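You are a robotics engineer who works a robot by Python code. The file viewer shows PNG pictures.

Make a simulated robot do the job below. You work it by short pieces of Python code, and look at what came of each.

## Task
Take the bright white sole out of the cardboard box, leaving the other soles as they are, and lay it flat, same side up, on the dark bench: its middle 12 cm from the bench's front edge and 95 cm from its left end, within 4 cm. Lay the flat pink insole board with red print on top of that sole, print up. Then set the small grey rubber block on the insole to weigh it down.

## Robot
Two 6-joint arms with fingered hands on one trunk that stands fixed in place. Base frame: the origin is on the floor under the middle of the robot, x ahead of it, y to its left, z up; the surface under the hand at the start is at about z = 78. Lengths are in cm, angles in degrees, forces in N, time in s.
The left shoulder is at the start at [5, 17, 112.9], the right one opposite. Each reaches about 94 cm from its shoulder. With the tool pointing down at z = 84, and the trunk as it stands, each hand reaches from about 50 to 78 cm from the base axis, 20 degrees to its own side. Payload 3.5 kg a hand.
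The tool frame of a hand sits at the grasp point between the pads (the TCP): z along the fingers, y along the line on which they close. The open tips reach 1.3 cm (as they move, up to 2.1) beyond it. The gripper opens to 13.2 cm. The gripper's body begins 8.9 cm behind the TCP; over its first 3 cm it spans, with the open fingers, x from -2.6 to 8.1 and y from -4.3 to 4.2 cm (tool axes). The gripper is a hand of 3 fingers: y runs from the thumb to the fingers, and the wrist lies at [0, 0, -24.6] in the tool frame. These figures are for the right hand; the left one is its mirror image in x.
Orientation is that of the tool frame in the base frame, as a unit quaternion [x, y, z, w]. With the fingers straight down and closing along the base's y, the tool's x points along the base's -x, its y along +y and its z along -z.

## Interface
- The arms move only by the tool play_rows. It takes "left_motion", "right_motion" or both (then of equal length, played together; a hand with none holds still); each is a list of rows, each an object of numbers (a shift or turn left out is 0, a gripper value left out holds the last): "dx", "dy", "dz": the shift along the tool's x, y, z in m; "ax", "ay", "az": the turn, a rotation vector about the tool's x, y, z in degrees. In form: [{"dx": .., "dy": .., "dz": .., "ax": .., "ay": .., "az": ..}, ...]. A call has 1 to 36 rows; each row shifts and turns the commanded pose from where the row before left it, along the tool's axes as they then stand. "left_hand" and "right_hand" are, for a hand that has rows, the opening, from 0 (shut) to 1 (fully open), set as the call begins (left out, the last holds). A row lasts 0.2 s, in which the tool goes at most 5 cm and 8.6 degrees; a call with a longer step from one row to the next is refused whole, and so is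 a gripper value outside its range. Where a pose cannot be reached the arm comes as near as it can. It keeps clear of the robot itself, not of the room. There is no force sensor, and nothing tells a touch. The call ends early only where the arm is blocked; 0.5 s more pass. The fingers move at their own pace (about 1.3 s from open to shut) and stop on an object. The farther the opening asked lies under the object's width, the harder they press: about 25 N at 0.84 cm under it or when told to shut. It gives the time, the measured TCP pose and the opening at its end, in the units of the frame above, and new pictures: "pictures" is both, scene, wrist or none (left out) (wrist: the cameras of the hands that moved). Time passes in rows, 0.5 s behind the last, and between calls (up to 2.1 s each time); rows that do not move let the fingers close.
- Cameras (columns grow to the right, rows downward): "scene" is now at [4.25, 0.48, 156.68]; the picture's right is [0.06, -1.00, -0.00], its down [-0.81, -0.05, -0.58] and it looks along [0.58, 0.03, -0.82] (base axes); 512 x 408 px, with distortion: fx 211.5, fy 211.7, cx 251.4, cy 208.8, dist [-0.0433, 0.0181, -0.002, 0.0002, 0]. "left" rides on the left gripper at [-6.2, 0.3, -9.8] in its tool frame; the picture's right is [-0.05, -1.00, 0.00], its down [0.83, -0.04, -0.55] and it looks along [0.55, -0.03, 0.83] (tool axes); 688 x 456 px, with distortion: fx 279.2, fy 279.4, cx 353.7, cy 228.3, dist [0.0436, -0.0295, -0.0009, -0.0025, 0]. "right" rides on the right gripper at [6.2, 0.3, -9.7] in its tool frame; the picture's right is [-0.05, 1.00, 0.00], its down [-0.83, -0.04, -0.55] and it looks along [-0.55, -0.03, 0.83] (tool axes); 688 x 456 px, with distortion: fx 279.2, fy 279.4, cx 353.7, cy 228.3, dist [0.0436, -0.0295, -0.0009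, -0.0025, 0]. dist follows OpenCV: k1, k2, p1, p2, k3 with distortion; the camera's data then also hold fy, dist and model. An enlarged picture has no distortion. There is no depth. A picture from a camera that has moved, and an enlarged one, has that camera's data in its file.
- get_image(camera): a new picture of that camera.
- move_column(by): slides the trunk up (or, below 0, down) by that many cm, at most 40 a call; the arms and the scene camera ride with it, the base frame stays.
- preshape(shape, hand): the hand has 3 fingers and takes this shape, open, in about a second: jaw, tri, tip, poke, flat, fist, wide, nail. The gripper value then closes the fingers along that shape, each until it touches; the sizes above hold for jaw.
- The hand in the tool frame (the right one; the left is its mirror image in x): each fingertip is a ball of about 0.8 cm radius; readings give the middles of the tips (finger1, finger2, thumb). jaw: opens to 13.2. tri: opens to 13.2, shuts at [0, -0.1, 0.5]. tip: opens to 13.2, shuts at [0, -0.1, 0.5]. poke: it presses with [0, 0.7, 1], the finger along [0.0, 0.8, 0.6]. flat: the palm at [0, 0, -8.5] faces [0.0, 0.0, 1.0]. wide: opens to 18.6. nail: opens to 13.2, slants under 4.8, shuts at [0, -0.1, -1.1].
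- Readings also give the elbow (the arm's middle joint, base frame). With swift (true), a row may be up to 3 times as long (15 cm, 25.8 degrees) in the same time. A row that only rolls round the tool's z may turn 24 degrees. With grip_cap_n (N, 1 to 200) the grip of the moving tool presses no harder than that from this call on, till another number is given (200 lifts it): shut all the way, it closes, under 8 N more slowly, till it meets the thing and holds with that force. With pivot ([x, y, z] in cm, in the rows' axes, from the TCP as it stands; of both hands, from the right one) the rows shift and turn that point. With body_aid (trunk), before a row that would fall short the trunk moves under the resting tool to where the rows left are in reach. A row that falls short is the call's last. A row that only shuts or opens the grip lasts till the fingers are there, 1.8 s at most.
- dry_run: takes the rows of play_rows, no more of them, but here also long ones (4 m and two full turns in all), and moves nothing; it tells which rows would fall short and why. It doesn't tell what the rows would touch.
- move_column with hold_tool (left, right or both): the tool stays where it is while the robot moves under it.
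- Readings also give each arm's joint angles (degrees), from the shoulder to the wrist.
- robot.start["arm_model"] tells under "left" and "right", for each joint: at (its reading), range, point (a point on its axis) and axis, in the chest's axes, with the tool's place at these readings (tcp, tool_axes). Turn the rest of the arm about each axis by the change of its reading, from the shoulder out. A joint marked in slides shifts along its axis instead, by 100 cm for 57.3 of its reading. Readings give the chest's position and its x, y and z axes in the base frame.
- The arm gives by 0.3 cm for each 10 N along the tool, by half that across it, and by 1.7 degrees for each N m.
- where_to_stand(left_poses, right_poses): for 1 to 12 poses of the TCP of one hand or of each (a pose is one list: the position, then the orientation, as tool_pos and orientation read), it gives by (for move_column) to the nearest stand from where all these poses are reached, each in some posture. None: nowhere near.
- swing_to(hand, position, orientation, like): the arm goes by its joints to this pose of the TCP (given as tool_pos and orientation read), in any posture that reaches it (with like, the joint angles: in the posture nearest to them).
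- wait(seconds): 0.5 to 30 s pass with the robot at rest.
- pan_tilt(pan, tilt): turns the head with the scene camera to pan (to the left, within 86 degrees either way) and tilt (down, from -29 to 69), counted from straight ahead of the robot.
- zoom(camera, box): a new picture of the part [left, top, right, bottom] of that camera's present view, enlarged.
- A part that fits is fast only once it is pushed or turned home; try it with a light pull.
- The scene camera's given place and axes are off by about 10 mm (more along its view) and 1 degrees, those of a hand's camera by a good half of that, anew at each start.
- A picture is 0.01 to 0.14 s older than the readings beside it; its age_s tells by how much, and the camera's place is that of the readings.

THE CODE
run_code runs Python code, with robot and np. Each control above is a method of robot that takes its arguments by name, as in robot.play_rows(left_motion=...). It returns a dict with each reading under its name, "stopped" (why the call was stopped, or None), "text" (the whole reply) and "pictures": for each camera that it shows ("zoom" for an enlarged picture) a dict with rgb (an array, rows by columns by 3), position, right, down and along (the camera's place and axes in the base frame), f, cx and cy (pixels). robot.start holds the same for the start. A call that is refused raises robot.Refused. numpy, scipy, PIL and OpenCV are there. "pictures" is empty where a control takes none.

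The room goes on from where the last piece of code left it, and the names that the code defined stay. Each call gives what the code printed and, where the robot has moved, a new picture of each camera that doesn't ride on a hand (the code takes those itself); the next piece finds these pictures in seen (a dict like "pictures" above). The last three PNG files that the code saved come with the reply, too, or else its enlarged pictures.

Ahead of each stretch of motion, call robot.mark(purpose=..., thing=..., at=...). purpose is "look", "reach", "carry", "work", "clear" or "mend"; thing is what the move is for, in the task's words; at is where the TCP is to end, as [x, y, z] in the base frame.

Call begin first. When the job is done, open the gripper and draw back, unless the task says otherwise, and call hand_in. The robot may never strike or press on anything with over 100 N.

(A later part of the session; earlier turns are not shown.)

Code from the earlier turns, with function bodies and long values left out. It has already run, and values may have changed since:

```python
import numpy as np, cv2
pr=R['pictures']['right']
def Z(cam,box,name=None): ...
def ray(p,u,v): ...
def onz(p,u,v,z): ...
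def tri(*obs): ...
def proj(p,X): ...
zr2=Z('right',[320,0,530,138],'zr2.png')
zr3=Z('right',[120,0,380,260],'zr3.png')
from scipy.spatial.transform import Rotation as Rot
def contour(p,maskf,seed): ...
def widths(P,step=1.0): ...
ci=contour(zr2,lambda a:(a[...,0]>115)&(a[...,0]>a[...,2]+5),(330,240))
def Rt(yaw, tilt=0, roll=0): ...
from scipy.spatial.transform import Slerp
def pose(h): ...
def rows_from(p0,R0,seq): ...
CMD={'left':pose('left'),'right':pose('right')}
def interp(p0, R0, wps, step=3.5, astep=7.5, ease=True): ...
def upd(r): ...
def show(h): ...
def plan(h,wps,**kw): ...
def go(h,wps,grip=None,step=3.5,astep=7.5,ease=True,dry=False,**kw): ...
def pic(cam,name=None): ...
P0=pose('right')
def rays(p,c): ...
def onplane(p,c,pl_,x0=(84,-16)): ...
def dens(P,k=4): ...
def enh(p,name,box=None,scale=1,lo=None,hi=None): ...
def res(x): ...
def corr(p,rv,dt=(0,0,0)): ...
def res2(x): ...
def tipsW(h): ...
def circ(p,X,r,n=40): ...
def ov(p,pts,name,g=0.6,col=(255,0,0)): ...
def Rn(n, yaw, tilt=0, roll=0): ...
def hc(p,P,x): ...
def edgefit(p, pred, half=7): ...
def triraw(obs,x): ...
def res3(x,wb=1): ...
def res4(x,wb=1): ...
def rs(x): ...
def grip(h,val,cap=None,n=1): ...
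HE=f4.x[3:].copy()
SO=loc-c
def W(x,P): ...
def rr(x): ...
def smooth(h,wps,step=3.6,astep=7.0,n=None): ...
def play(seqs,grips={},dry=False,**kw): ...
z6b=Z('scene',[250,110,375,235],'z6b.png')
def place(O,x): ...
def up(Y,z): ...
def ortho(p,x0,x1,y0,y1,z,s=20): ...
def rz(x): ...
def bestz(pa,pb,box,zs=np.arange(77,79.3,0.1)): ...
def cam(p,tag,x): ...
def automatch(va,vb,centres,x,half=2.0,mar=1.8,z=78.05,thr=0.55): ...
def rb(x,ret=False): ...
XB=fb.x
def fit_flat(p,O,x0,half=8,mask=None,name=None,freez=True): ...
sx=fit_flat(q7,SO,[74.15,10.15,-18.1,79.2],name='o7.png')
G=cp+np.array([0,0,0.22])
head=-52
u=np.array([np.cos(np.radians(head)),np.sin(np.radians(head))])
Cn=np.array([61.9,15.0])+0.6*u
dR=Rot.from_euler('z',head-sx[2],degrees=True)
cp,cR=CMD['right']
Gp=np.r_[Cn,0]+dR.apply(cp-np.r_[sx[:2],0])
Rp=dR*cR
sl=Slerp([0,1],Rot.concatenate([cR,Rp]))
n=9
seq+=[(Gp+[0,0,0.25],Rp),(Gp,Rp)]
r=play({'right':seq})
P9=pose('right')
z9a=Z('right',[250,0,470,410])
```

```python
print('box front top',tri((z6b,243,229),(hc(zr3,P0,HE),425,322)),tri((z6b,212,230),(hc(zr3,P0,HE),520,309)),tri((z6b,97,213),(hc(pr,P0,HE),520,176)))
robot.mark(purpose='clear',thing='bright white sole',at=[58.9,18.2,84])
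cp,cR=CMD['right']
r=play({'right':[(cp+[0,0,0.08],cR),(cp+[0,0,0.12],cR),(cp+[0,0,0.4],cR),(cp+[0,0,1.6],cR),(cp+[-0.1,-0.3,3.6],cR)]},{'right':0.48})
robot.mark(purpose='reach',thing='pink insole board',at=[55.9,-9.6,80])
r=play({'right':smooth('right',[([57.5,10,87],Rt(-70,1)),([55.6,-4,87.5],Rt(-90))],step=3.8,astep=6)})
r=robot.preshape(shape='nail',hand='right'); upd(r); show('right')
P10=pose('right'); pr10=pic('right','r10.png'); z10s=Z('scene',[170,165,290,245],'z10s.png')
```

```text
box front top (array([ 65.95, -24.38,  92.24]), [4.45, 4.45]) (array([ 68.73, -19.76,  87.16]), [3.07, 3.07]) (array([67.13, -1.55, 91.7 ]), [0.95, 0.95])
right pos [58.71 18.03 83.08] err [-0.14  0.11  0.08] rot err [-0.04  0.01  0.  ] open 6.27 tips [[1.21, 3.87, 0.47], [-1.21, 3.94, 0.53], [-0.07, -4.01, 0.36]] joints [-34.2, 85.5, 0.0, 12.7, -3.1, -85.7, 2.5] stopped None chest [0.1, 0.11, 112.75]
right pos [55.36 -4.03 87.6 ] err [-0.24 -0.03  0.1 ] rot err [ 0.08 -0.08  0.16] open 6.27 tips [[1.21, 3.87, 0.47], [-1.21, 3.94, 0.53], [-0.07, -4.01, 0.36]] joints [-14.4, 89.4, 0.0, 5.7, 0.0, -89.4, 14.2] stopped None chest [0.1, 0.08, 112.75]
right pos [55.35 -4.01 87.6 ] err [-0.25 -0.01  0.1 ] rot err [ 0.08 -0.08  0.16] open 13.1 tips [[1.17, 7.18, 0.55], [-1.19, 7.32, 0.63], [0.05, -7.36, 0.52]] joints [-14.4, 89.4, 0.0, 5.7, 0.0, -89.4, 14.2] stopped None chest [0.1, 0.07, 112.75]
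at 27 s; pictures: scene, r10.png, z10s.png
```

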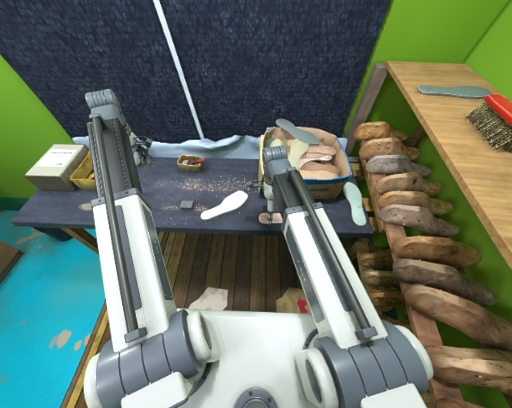

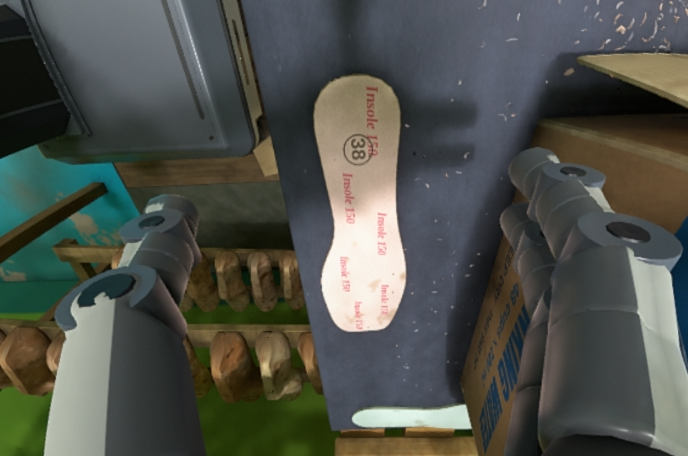

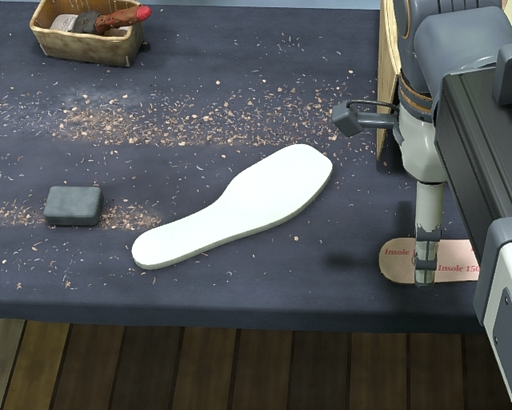

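```python
z10a=Z('right',[270,60,450,345],'z10a.png'); z10b=Z('right',[300,120,420,240],'z10b.png')
q10=hc(z10a,P10,HE)
def findpt(p,X): return proj(p,X)[0].round(1)
Pi=np.array([onz(hc(zr2,P0,HE),u_,v_,78.35) for u_,v_ in ci]); 
m=cv2.moments(Pi[:,:2].astype(np.float32)); c=np.array([m['m10'],m['m01']])/m['m00']
a=np.radians(-90.5); IO=(Pi[:,:2]-c)@np.array([[np.cos(a),-np.sin(a)],[np.sin(a),np.cos(a)]]); print(c,IO.min(0),IO.max(0))
ix=fit_flat(q10,IO,[c[0],c[1],-90.5,78.35],half=16,name='o10.png')
```

```text
[ 56.03312522 -12.88587466] [-12.75611621  -3.98168624] [11.21904591  3.87949284]
fit [ 55.96 -12.88 -90.62  78.57] med 0.25 439
at 27 s; pictures: z10a.png, z10b.png, o10.png
```

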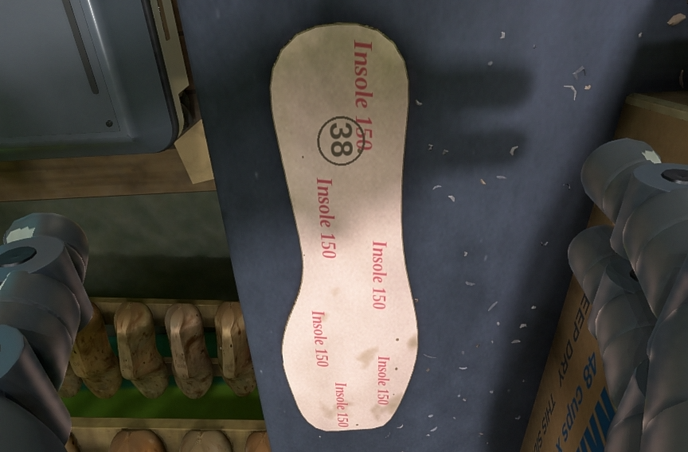

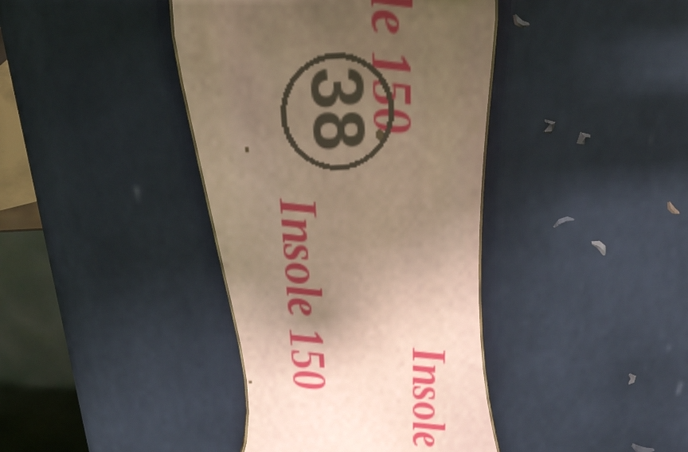

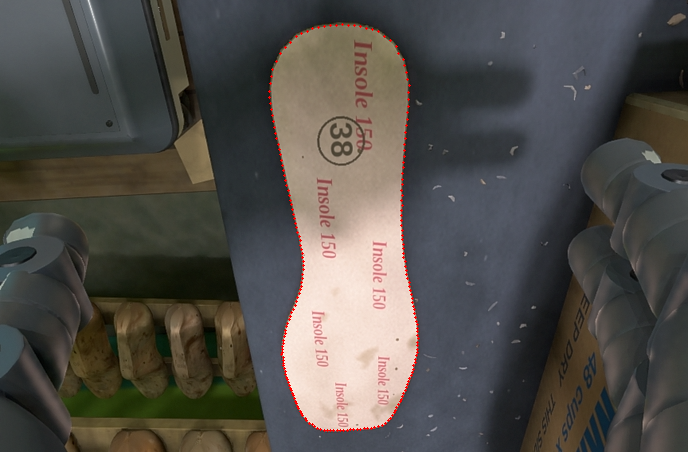

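```python
Iw=place(IO,ix)
for y in (-7.5,-8.3,-9,-9.6,-10.2,-10.8,-11.5,-12):
    a=Iw[abs(Iw[:,1]-y)<0.1]; print(y,a[:,0].min().round(2),a[:,0].max().round(2),(a[:,0].max()-a[:,0].min()).round(2))
r=play({'right':smooth('right',[([56.35,-9.5,81.3],Rt(-92))],step=2.0)},{'right':0.36})
P11=pose('right'); pr11=pic('right','r11.png'); z11a=Z('right',[230,90,490,290],'z11a.png'); z11s=Z('scene',[250,185,300,230],'z11s.png')
```

```text
-7.5 53.54 58.6 5.06
-8.3 53.63 58.63 5.0
-9 53.69 58.67 4.98
-9.6 53.72 58.71 4.99
-10.2 53.75 58.78 5.03
-10.8 53.75 58.87 5.12
-11.5 53.64 58.99 5.35
-12 53.5 59.08 5.58
right pos [56.32 -9.51 81.33] err [-0.03 -0.01  0.03] rot err [0.08 0.08 0.22] open 5.01 tips [[1.19, 3.11, -1.05], [-1.23, 3.21, -1.07], [-0.04, -3.47, -1.11]] joints [-8.2, 82.6, 0.0, 5.8, 0.1, -82.7, 10.0] stopped None chest [0.1, 0.07, 112.75]
at 29 s; pictures: scene, r11.png, z11a.png, z11s.png
```

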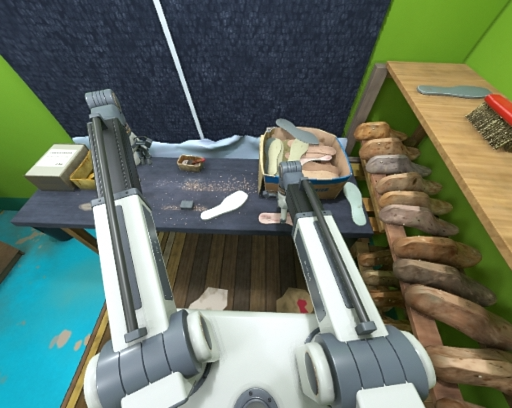

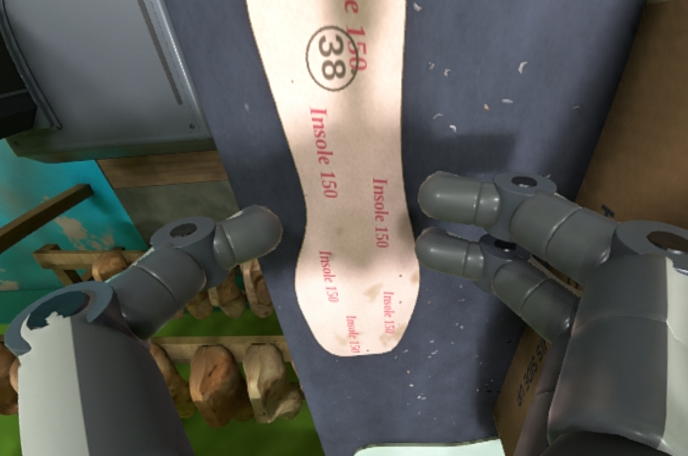

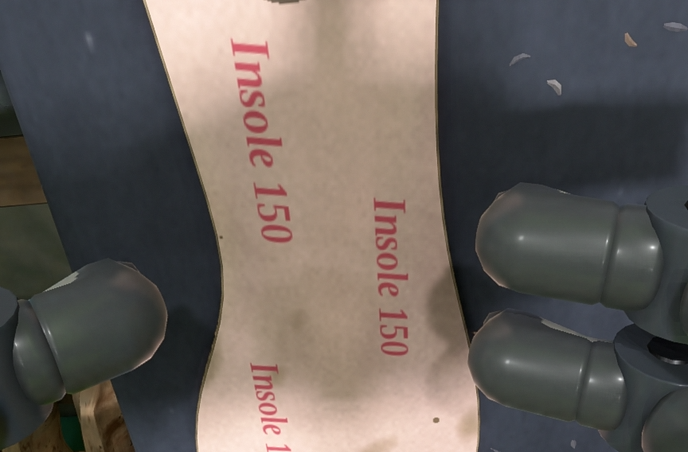

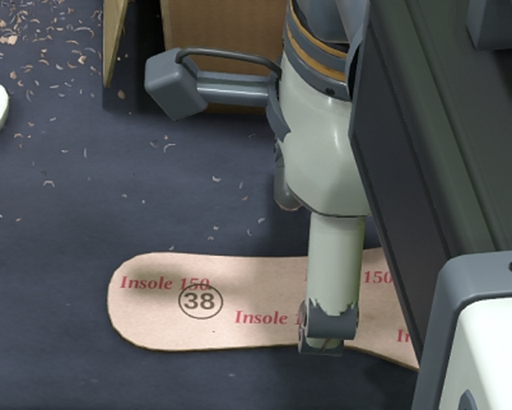

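```python
z11b=Z('right',[220,0,480,370]); q11=hc(z11b,P11,HE)
ix2=fit_flat(q11,IO,ix,half=6,name='o11.png')
T11=tipsW('right'); q=hc(z11a,P11,HE)
ov(z11a,np.vstack([circ(q,X,0.8) for X in T11]),'o12.png',g=0.7)
zz=Z('right',[400,160,500,280]); enh(zz,'e.png',lo=10,hi=170)
print(T11.round(2))
Iw=place(IO,ix2)
for y in (-7.5,-8.3,-9,-9.6,-10.2,-10.8,-11.5):
    a=Iw[abs(Iw[:,1]-y)<0.1]; print(y,a[:,0].min().round(2),a[:,0].max().round(2))
```

```text
fit [ 55.9  -12.73 -90.64  78.5 ] med 0.41 370
[[ 59.47  -8.42  82.38]
 [ 59.49 -10.84  82.39]
 [ 52.85  -9.44  82.44]]
-7.5 53.5 58.57
-8.3 53.59 58.56
-9 53.65 58.63
-9.6 53.68 58.68
-10.2 53.69 58.75
-10.8 53.68 58.81
-11.5 53.53 58.96
at 29 s; pictures: o11.png, o12.png, e.png
```

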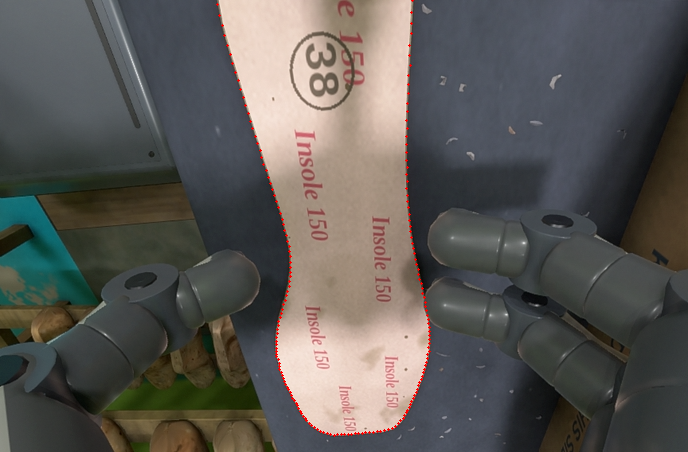

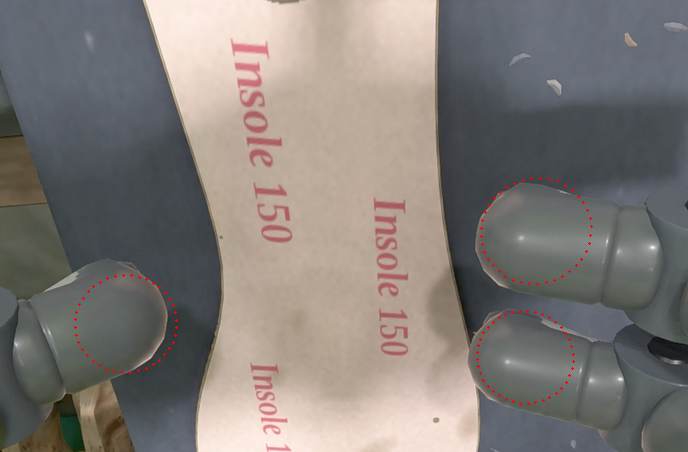

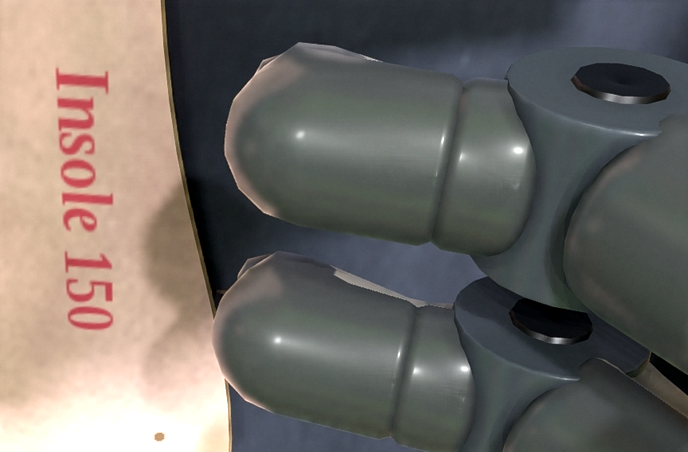

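```python
G=np.array([56.46,-9.45,78.15]); Rg=Rt(-86.5)
r=play({'right':[(G+[-0.05,0,2.0],Rt(-89)),(G+[0,0,0.9],Rg),(G+[0,0,0.3],Rg),(G,Rg)]})
P12=pose('right'); z12a=Z('right',[230,110,490,290],'z12a.png'); z12s=Z('scene',[262,198,302,232],'z12s.png')
```

```text
right pos [56.42 -9.42 78.41] err [-0.04  0.03  0.26] rot err [ 0.08 -0.08 -0.34] open 4.86 tips [[1.18, 3.18, -1.13], [-1.23, 3.21, -1.07], [0.0, -3.3, -1.23]] joints [-8.4, 79.3, 0.0, 6.2, 0.0, -79.3, 5.2] stopped None chest [0.1, 0.07, 112.75]
at 31 s; pictures: scene, z12a.png, z12s.png
```

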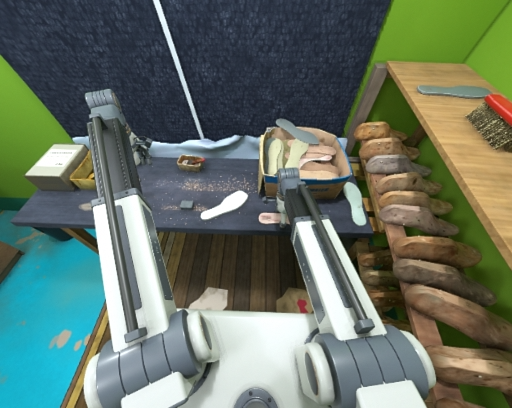

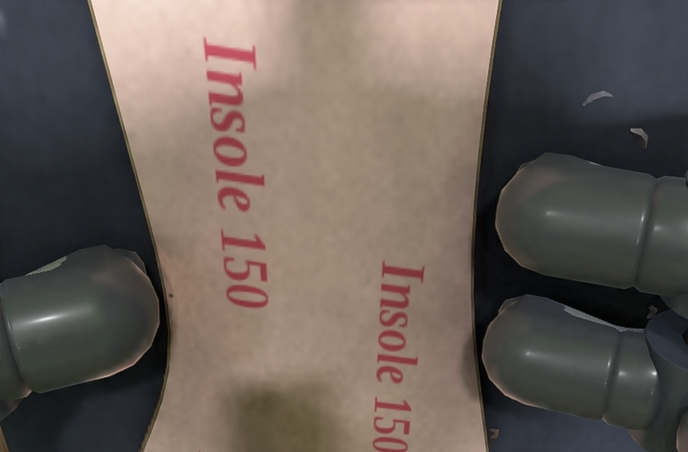

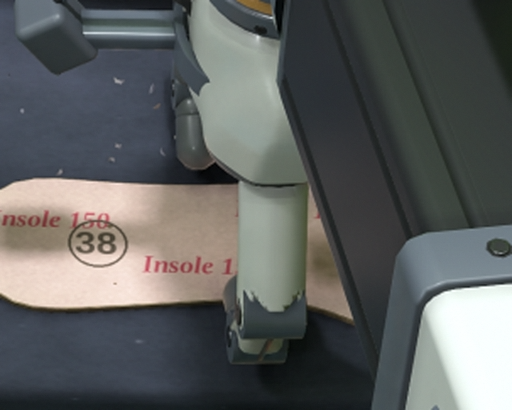

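```python
r=grip('right',0.0,cap=5,n=1)
P13=pose('right'); z13a=Z('right',[230,110,490,290],'z13a.png'); z13s=Z('scene',[252,195,322,240],'z13s.png')
```

```text
right pos [56.42 -9.42 78.41] err [-0.04  0.03  0.26] rot err [ 0.08 -0.08 -0.34] open 0.02 tips [[1.17, 0.26, -1.23], [-1.26, 0.28, -1.11], [-0.08, -0.8, -1.34]] joints [-8.4, 79.3, 0.0, 6.2, 0.0, -79.3, 5.2] stopped None chest [0.1, 0.07, 112.75]
at 33 s; pictures: scene, z13a.png, z13s.png
```

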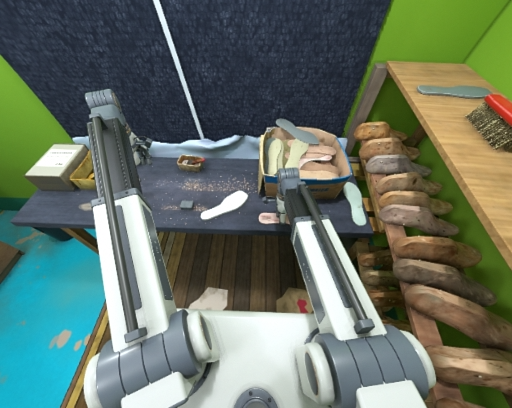

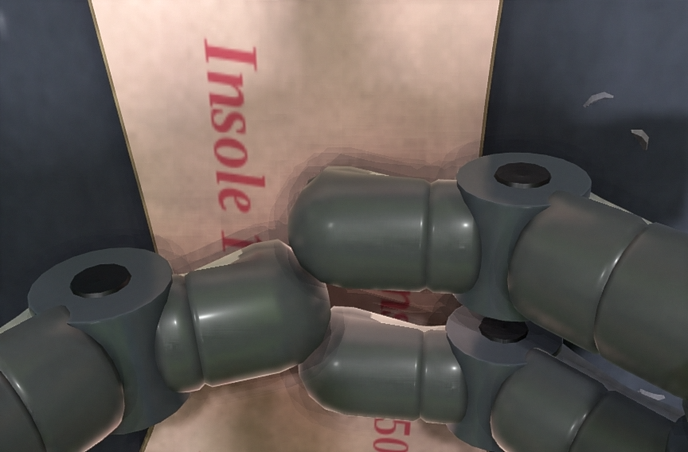

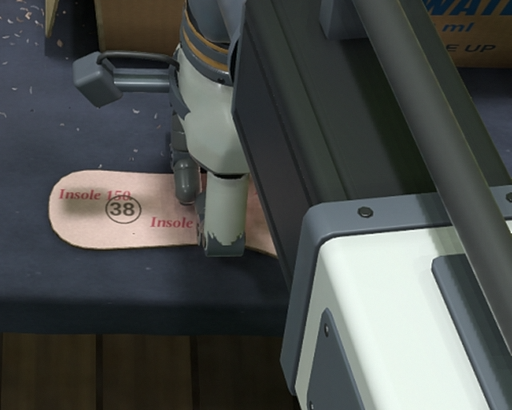

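```python
robot.mark(purpose='mend',thing='pink insole board',at=[56.5,-9.5,77.7])
r=grip('right',0.372,n=1)
cp,cR=CMD['right']
r=play({'right':[(cp+[0,0,-0.3],cR),(cp+[0,0,-0.55],cR)]})
P14=pose('right'); z14a=Z('right',[230,110,490,290],'z14a.png'); z14s=Z('scene',[262,198,302,232],'z14s.png')
```

```text
right pos [56.41 -9.42 78.41] err [-0.05  0.03  0.26] rot err [ 0.08 -0.08 -0.34] open 4.96 tips [[1.13, 3.22, -1.06], [-1.21, 3.14, -1.05], [-0.04, -3.31, -1.04]] joints [-8.4, 79.3, 0.0, 6.2, 0.0, -79.3, 5.2] stopped None chest [0.1, 0.07, 112.75]
right pos [56.33 -9.45 77.94] err [-0.13  0.    0.34] rot err [-0.    0.16 -0.26] open 4.94 tips [[1.13, 3.22, -1.06], [-1.21, 3.14, -1.05], [0.01, -3.29, -1.23]] joints [-8.4, 78.9, 0.0, 6.2, 0.0, -79.0, 5.2] stopped None chest [0.07, 0.08, 112.76]
at 35 s; pictures: scene, z14a.png, z14s.png
```

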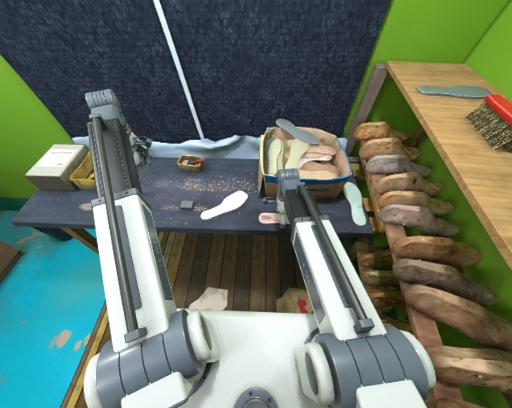

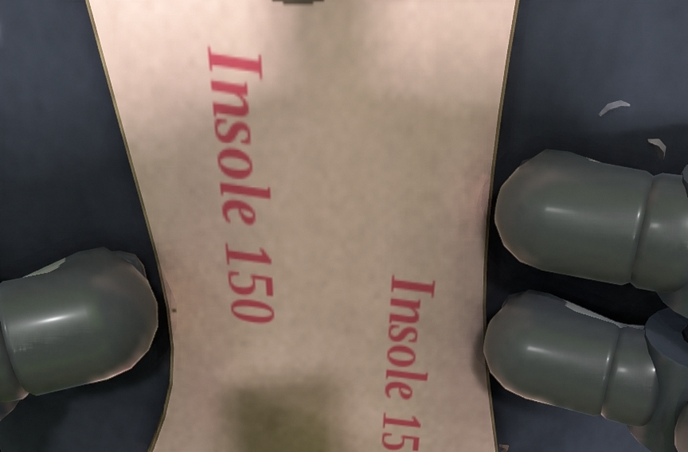

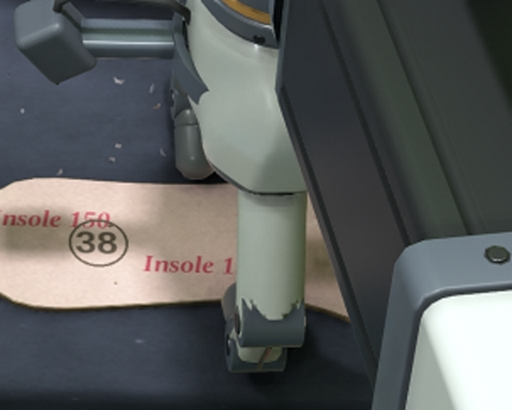

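```python
cp,cR=CMD['right']
r=play({'right':[(cp+[0.05,0,-0.25],cR)]})
P15=pose('right'); z15a=Z('right',[230,110,490,290],'z15a.png')
```

```text
right pos [56.35 -9.45 77.89] err [-0.16  0.    0.54] rot err [-0.09  0.4  -0.34] open 4.92 tips [[1.13, 3.22, -1.06], [-1.21, 3.14, -1.05], [-0.04, -3.32, -1.25]] joints [-8.4, 78.8, 0.0, 6.3, 0.0, -79.2, 5.2] stopped None chest [-0.02, 0.16, 112.9]
at 36 s; pictures: scene, z15a.png
```

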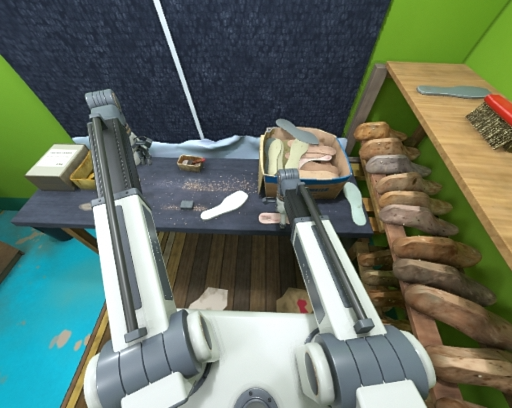

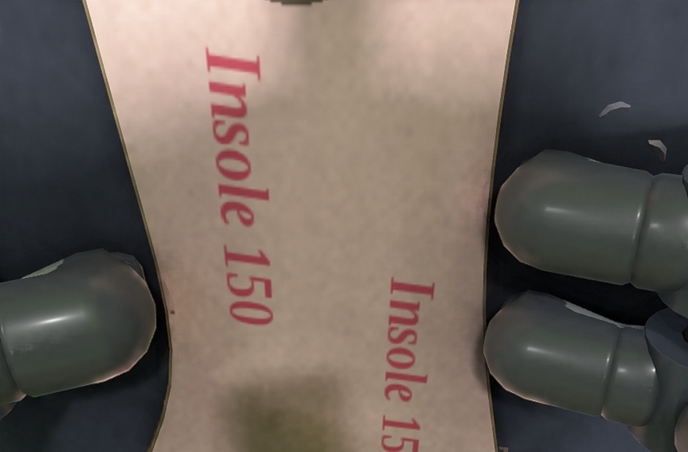

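```python
cp,cR=CMD['right']
r=play({'right':[(cp+[0,0,0.1],cR)]*5},{'right':0.0},grip_cap_n=5)
P16=pose('right'); z16a=Z('right',[230,110,490,290],'z16a.png'); z16s=Z('scene',[252,195,322,240],'z16s.png')
```

```text
right pos [56.44 -9.34 77.79] err [-0.07  0.11  0.34] rot err [ 0.07  0.25 -0.34] open 4.25 tips [[1.13, 2.86, -1.04], [-1.27, 2.97, -1.11], [-0.01, -2.65, -1.31]] joints [-8.3, 78.8, 0.0, 6.3, 0.0, -78.9, 5.1] stopped None chest [0.03, 0.15, 112.89]
at 37 s; pictures: scene, z16a.png, z16s.png
```

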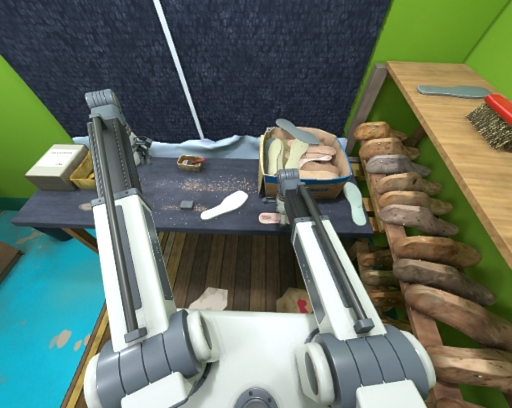

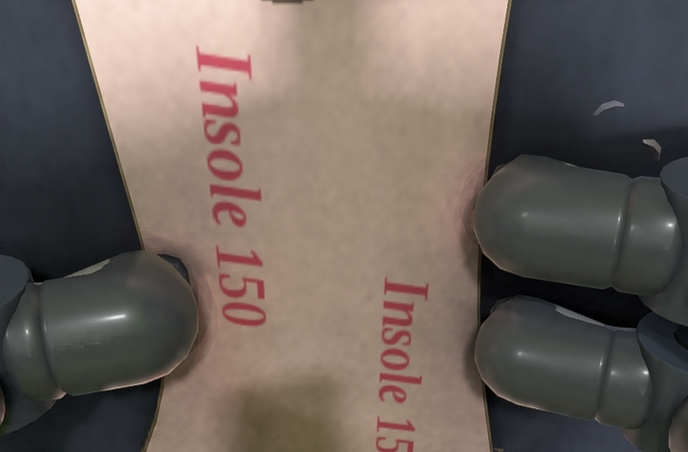

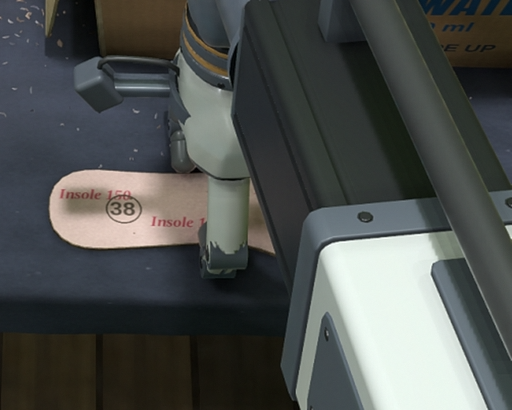

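```python
z16b=Z('right',[230,110,490,290],'z16b.png'); zt=Z('right',[240,180,350,270]); enh(zt,'e1.png',lo=10,hi=200); zf=Z('right',[370,150,490,280]); enh(zf,'e2.png',lo=5,hi=170)
```

```text
at 37 s; pictures: z16b.png, e1.png, e2.png
```

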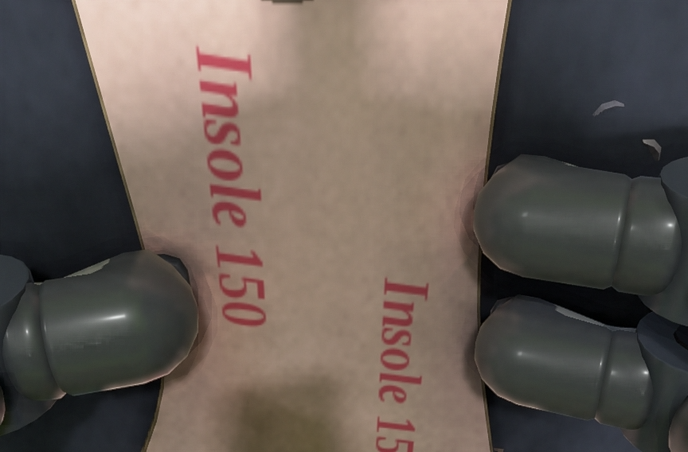

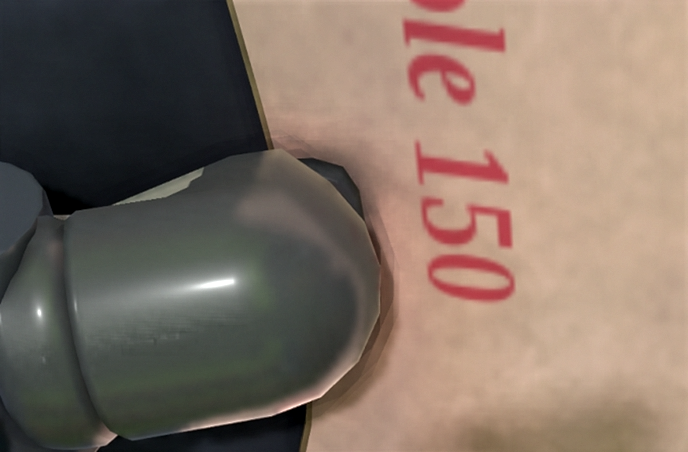

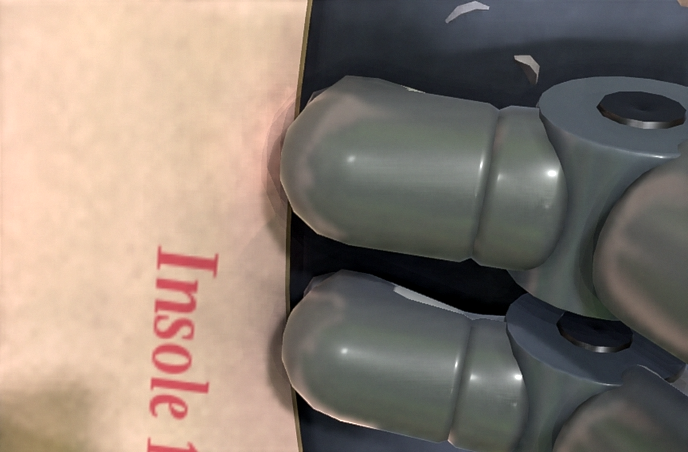

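```python
cp,cR=CMD['right']
r=play({'right':[(cp+[0,0,0.8],cR),(cp+[0,0,1.5],cR),(cp+[0,0,1.6],cR),(cp+[0,0,1.6],cR)]},{'right':0.44})
P17=pose('right'); z17a=Z('right',[210,110,510,290],'z17a.png')
```

```text
right pos [56.38 -9.59 79.16] err [-0.13 -0.14  0.11] rot err [ 0.08  0.08 -0.26] open 5.7 tips [[1.26, 3.65, -0.37], [-1.24, 3.81, -0.32], [-0.02, -3.72, -0.39]] joints [-8.3, 80.3, 0.0, 6.1, 0.0, -80.3, 5.0] stopped None chest [0.04, 0.02, 112.78]
at 39 s; pictures: scene, z17a.png
```

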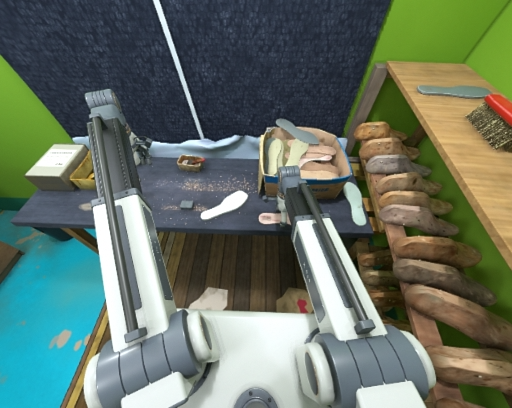

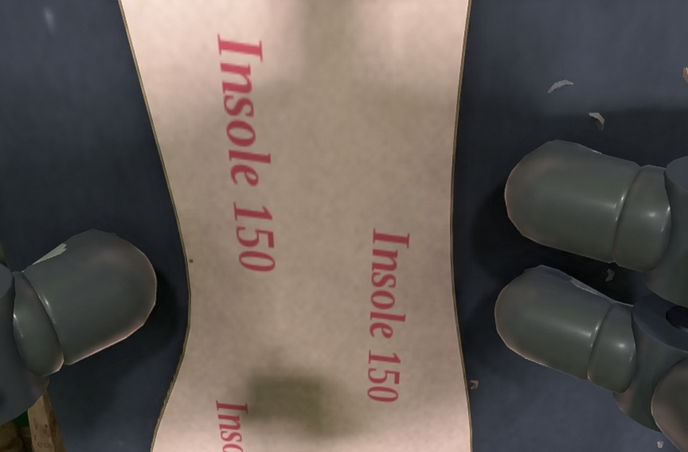

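```python
cp,cR=CMD['right']; G=np.array([cp[0]-0.07,cp[1]+0.05,77.62])
r=play({'right':[(np.r_[G[:2],79.0],cR),(np.r_[G[:2],78.6],cR),(np.r_[G[:2],78.0],cR),(G,cR)]},{'right':0.402})
P18=pose('right'); print(tipsW('right').round(2)); z18a=Z('right',[230,110,490,290],'z18a.png'); zt=Z('right',[230,180,340,270]); enh(zt,'e1.png',lo=5,hi=170); zf=Z('right',[380,150,500,280]); enh(zf,'e2.png',lo=5,hi=170)
```

```text
right pos [56.23 -9.5  78.07] err [-0.21 -0.1   0.45] rot err [ 0.08 -0.08 -0.18] open 5.23 tips [[1.1, 3.26, -0.76], [-1.15, 3.45, -0.74], [0.02, -3.42, -0.95]] joints [-8.3, 79.0, 0.0, 6.2, 0.0, -78.8, 5.0] stopped None chest [0.04, 0.03, 112.83]
[[ 59.42  -8.21  78.84]
 [ 59.74 -10.45  78.81]
 [ 52.81  -9.68  79.02]]
at 40 s; pictures: scene, z18a.png, e1.png, e2.png
```

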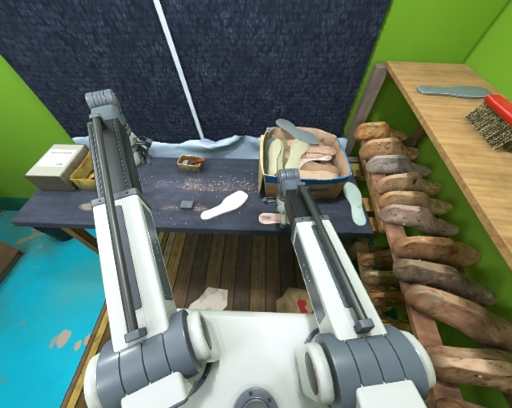

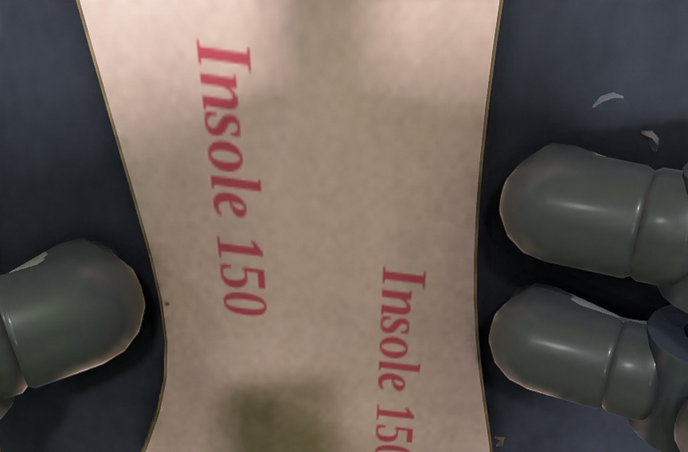

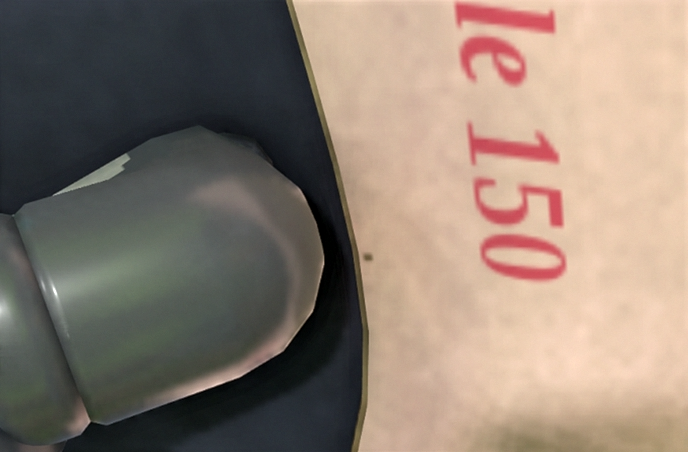

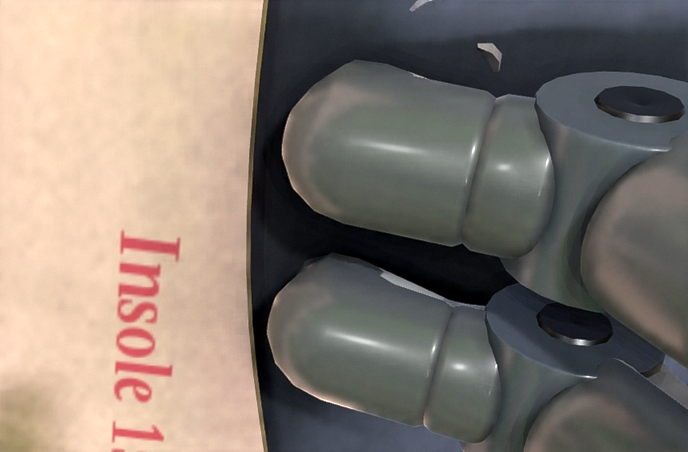

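```python
cp,cR=CMD['right']
r=play({'right':[(cp+[0,0,-0.22],cR)]*5},{'right':0.0},grip_cap_n=5)
P19=pose('right'); print(tipsW('right').round(2)); z19a=Z('right',[230,110,490,290],'z19a.png'); zt=Z('right',[240,180,350,270]); enh(zt,'e1.png',lo=5,hi=200); zf=Z('right',[370,150,490,280]); enh(zf,'e2.png',lo=5,hi=200)
```

```text
right pos [56.46 -9.49 77.8 ] err [ 0.02 -0.09  0.4 ] rot err [-0.    0.16 -0.18] open 4.66 tips [[1.23, 2.88, -1.08], [-1.2, 3.16, -1.09], [0.04, -3.42, -1.18]] joints [-8.3, 78.7, 0.0, 6.3, 0.0, -78.8, 5.0] stopped None chest [0.06, 0.01, 112.82]
[[ 59.27  -8.09  78.87]
 [ 59.69 -10.5   78.88]
 [ 53.05  -9.65  78.99]]
at 41 s; pictures: scene, z19a.png, e1.png, e2.png
```

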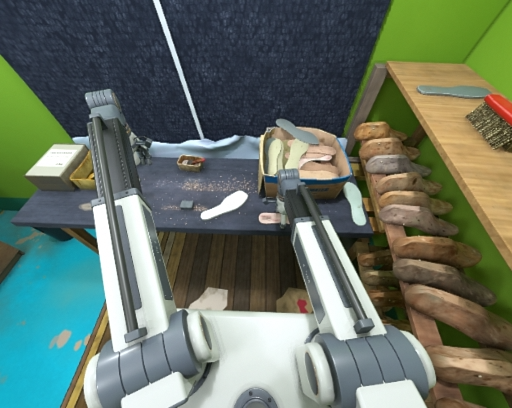

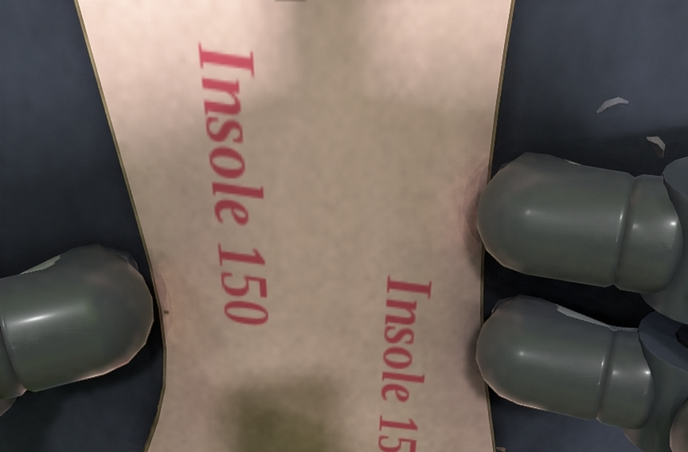

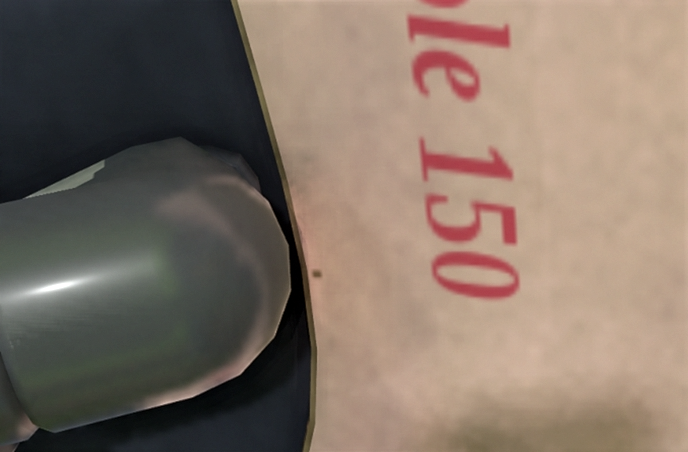

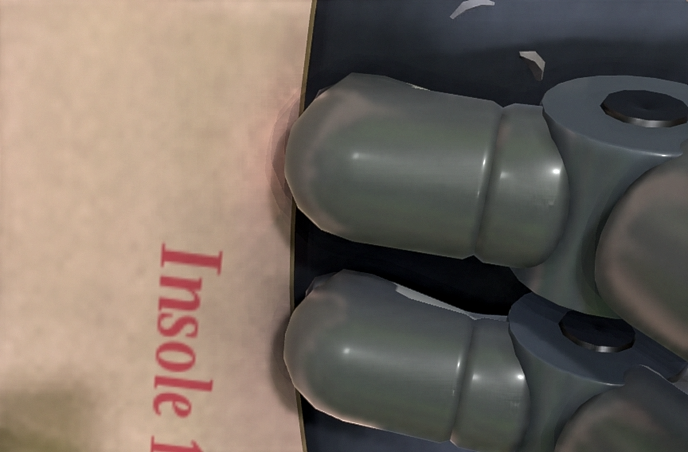

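```python
robot.mark(purpose='carry',thing='pink insole board',at=[60.3,16.8,79.3])
cp,cR=CMD['right']
r=play({'right':[(cp+[0,0,z],cR) for z in (0.15,0.3,0.4,0.7,1.5,2.3)]})
P20=pose('right'); print(tipsW('right').round(2)); z20a=Z('right',[230,110,490,290],'z20a.png'); pr20=pic('right','r20.png'); z20s=Z('scene',[252,195,322,240],'z20s.png')
```

```text
right pos [56.32 -9.48 79.68] err [-0.12 -0.08 -0.02] rot err [ 0.08  0.08 -0.26] open 4.66 tips [[1.23, 2.88, -1.08], [-1.2, 3.16, -1.09], [0.04, -3.42, -1.18]] joints [-8.3, 80.9, 0.0, 6.0, 0.0, -80.8, 5.1] stopped None chest [0.16, 0.1, 112.82]
[[ 59.13  -8.09  80.76]
 [ 59.54 -10.5   80.76]
 [ 52.9   -9.64  80.86]]
at 43 s; pictures: scene, z20a.png, r20.png, z20s.png
```

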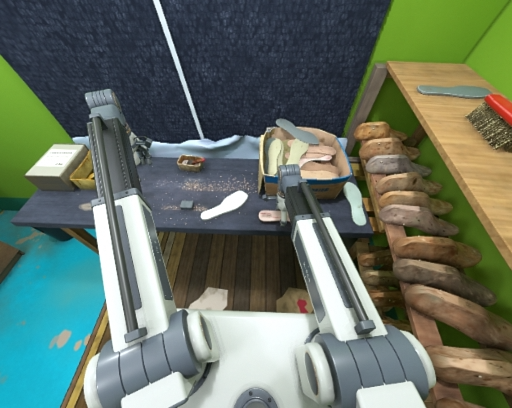

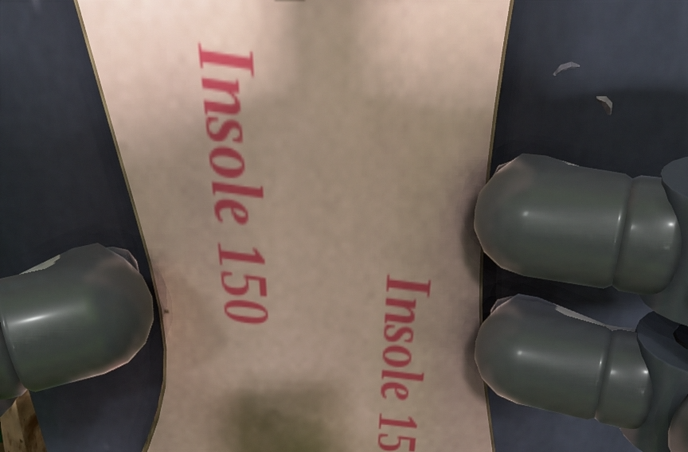

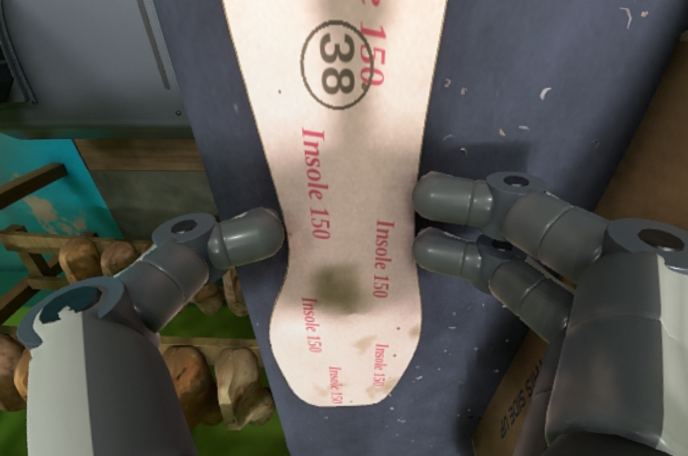

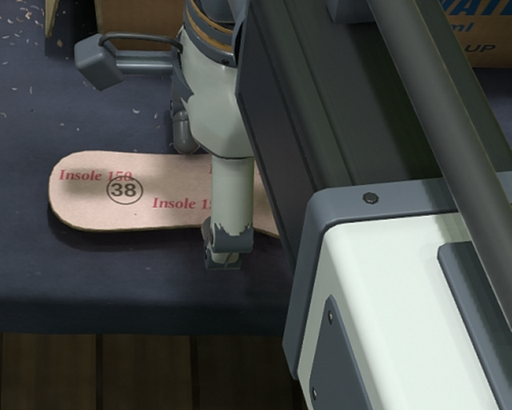

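```python
z20b=Z('right',[200,0,490,420]); q20=hc(z20b,P20,HE)
ix3=fit_flat(q20,IO,[55.9,-12.75,-90.6,80.4],half=10,mask=lambda e:(e[:,1]<185)|(e[:,1]>305),name='o20.png')
zsS=Z('scene',[190,180,260,228]); qs=corr(zsS,XB[:3],XB[3:6])
sx3=fit_flat(qs,SO,[62.3,14.3,-52.1,XB[18]+1.05],half=10,name='o21.png',freez=False,mask=lambda e:e[:,0]>-1)
# best overlay in the sole's frame
def rast(Y): 
    im=np.zeros((300,700),np.uint8); cv2.fillPoly(im,[np.round((Y+[17,7.5])*20).astype(np.int32)],1); return im
Sm=rast(SO[:,:2]); best=[]
for dx in (-0.8,-0.4,0):
    for dy in np.arange(-0.8,0.61,0.2):
        for a in range(-5,6):
            best.append(((rast(place(IO,np.array([dx,dy,a])))&Sm).sum()/400,dx,round(dy,1),a))
best.sort(reverse=True); print(best[:5],Sm.sum()/400)
print([b for b in best if b[2]<=-0.4][:3])
```

```text
fit [ 55.99 -12.77 -90.42  80.44] med 0.26 282
fit [ 62.06  14.26 -52.33  79.65] med 0.23 264
[(np.float64(125.0025), -0.4, np.float64(-0.0), 0), (np.float64(124.9175), -0.8, np.float64(-0.0), 1), (np.float64(124.865), -0.4, np.float64(-0.0), 1), (np.float64(124.865), -0.8, np.float64(-0.0), 0), (np.float64(124.7575), -0.8, np.float64(-0.0), 2)] 133.625
[(np.float64(122.76), -0.8, np.float64(-0.4), 2), (np.float64(122.755), -0.8, np.float64(-0.4), 0), (np.float64(122.7525), -0.8, np.float64(-0.4), 1)]
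at 43 s; pictures: o20.png, o21.png
```

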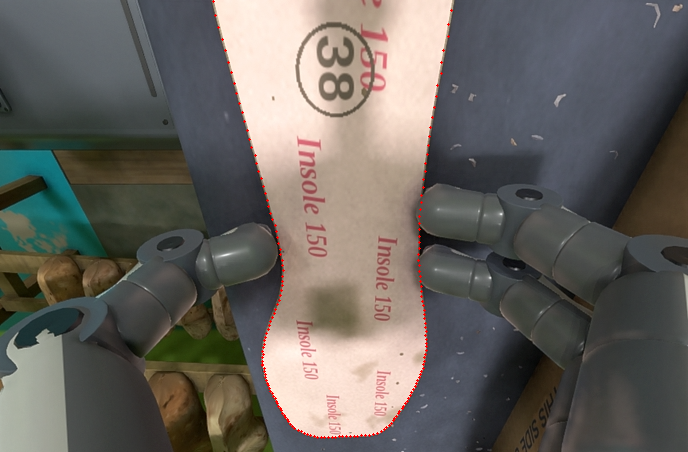

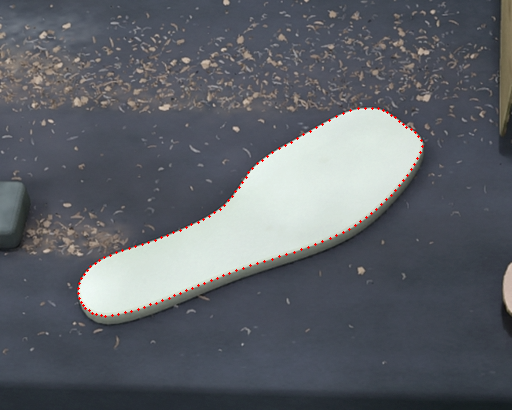

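```python
sx=np.array([62.2,14.27,-52.2]); Ci=place(np.array([[-0.4,-0.25]]),sx)[0]
cp,cR=CMD['right']; dR=Rot.from_euler('z',sx[2]-ix3[2],degrees=True)
off=P20[0]-cp
Gm=np.r_[Ci,0]+dR.apply(P20[0]-np.r_[ix3[:2],0]); Gp=Gm-off; Gp[2]=78.82; Rp=dR*cR; print(Gp)
sl=Slerp([0,1],Rot.concatenate([cR,Rp]))
seq=smooth('right',[([56.6,-4,81.2],sl(0.02)),([57.3,9.5,81.4],sl(0.22)),([58.9,15.7,81.2],sl(0.62)),(Gp+[0,0,1.6],Rp)],step=2.8,astep=4.5)
seq+=[(Gp+[0,0,0.9],Rp),(Gp+[0,0,0.35],Rp),(Gp,Rp)]
It=cR.inv().apply(up(place(IO,ix3),80.4)-P20[0]); cl=[]
for p_,R_ in seq:
    X=p_+R_.apply(It); cl.append(np.hypot(np.maximum(66-X[:,0],0),np.maximum(X[:,1]-2.5,0)).min().round(1))
print(cl)
if min(cl)>1.5:
    r=play({'right':seq})
    P21=pose('right'); pr21=pic('right','r21.png'); z21a=Z('right',[230,110,490,290],'z21a.png'); z21s=Z('scene',[185,175,265,235],'z21s.png')
```

```text
[60.10361115 17.302741   78.82      ]
[np.float64(6.0), np.float64(5.9), np.float64(5.8), np.float64(5.5), np.float64(5.2), np.float64(4.9), np.float64(4.5), np.float64(4.1), np.float64(3.1), np.float64(1.9), np.float64(0.7), np.float64(0.8), np.float64(1.1), np.float64(1.4), np.float64(1.8), np.float64(2.0), np.float64(2.0), np.float64(2.0), np.float64(2.0)]
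at 43 s; pictures: none, as the robot has not moved
```

```python
seq=smooth('right',[([56.3,-4,81.2],sl(0.0)),([56.8,11,81.4],sl(0.15)),([58.2,16.7,81.2],sl(0.55)),(Gp+[0,0,1.6],Rp)],step=2.8,astep=4.5)
seq+=[(Gp+[0,0,0.9],Rp),(Gp+[0,0,0.35],Rp),(Gp,Rp)]
cl=[]
for p_,R_ in seq:
    X=p_+R_.apply(It); cl.append(float(np.hypot(np.maximum(66-X[:,0],0),np.maximum(X[:,1]-2.5,0)).min().round(1)))
print(cl)
if min(cl)>1.5:
    r=play({'right':seq})
    P21=pose('right'); pr21=pic('right','r21.png'); z21a=Z('right',[230,110,490,290],'z21a.png'); z21s=Z('scene',[185,175,265,235],'z21s.png')
```

```text
[6.1, 6.1, 6.2, 6.0, 5.8, 5.6, 5.4, 5.1, 4.6, 3.7, 2.6, 2.0, 1.8, 1.6, 1.5, 1.8, 2.0, 2.0, 2.0, 2.0]
at 43 s; pictures: none, as the robot has not moved
```

```python
r=play({'right':seq})
P21=pose('right'); pr21=pic('right','r21.png'); z21a=Z('right',[230,110,490,290],'z21a.png'); z21s=Z('scene',[185,175,265,235],'z21s.png')
```

```text
right pos [59.98 17.35 79.  ] err [-0.12  0.05  0.18] rot err [-0.05 -0.1  -0.28] open 4.64 tips [[1.23, 2.88, -1.08], [-1.28, 3.11, -1.07], [-0.01, -3.32, -1.18]] joints [-32.0, 82.0, 0.0, 13.4, -0.2, -81.8, -9.4] stopped None chest [0.15, 0.13, 112.83]
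at 48 s; pictures: scene, r21.png, z21a.png, z21s.png
```

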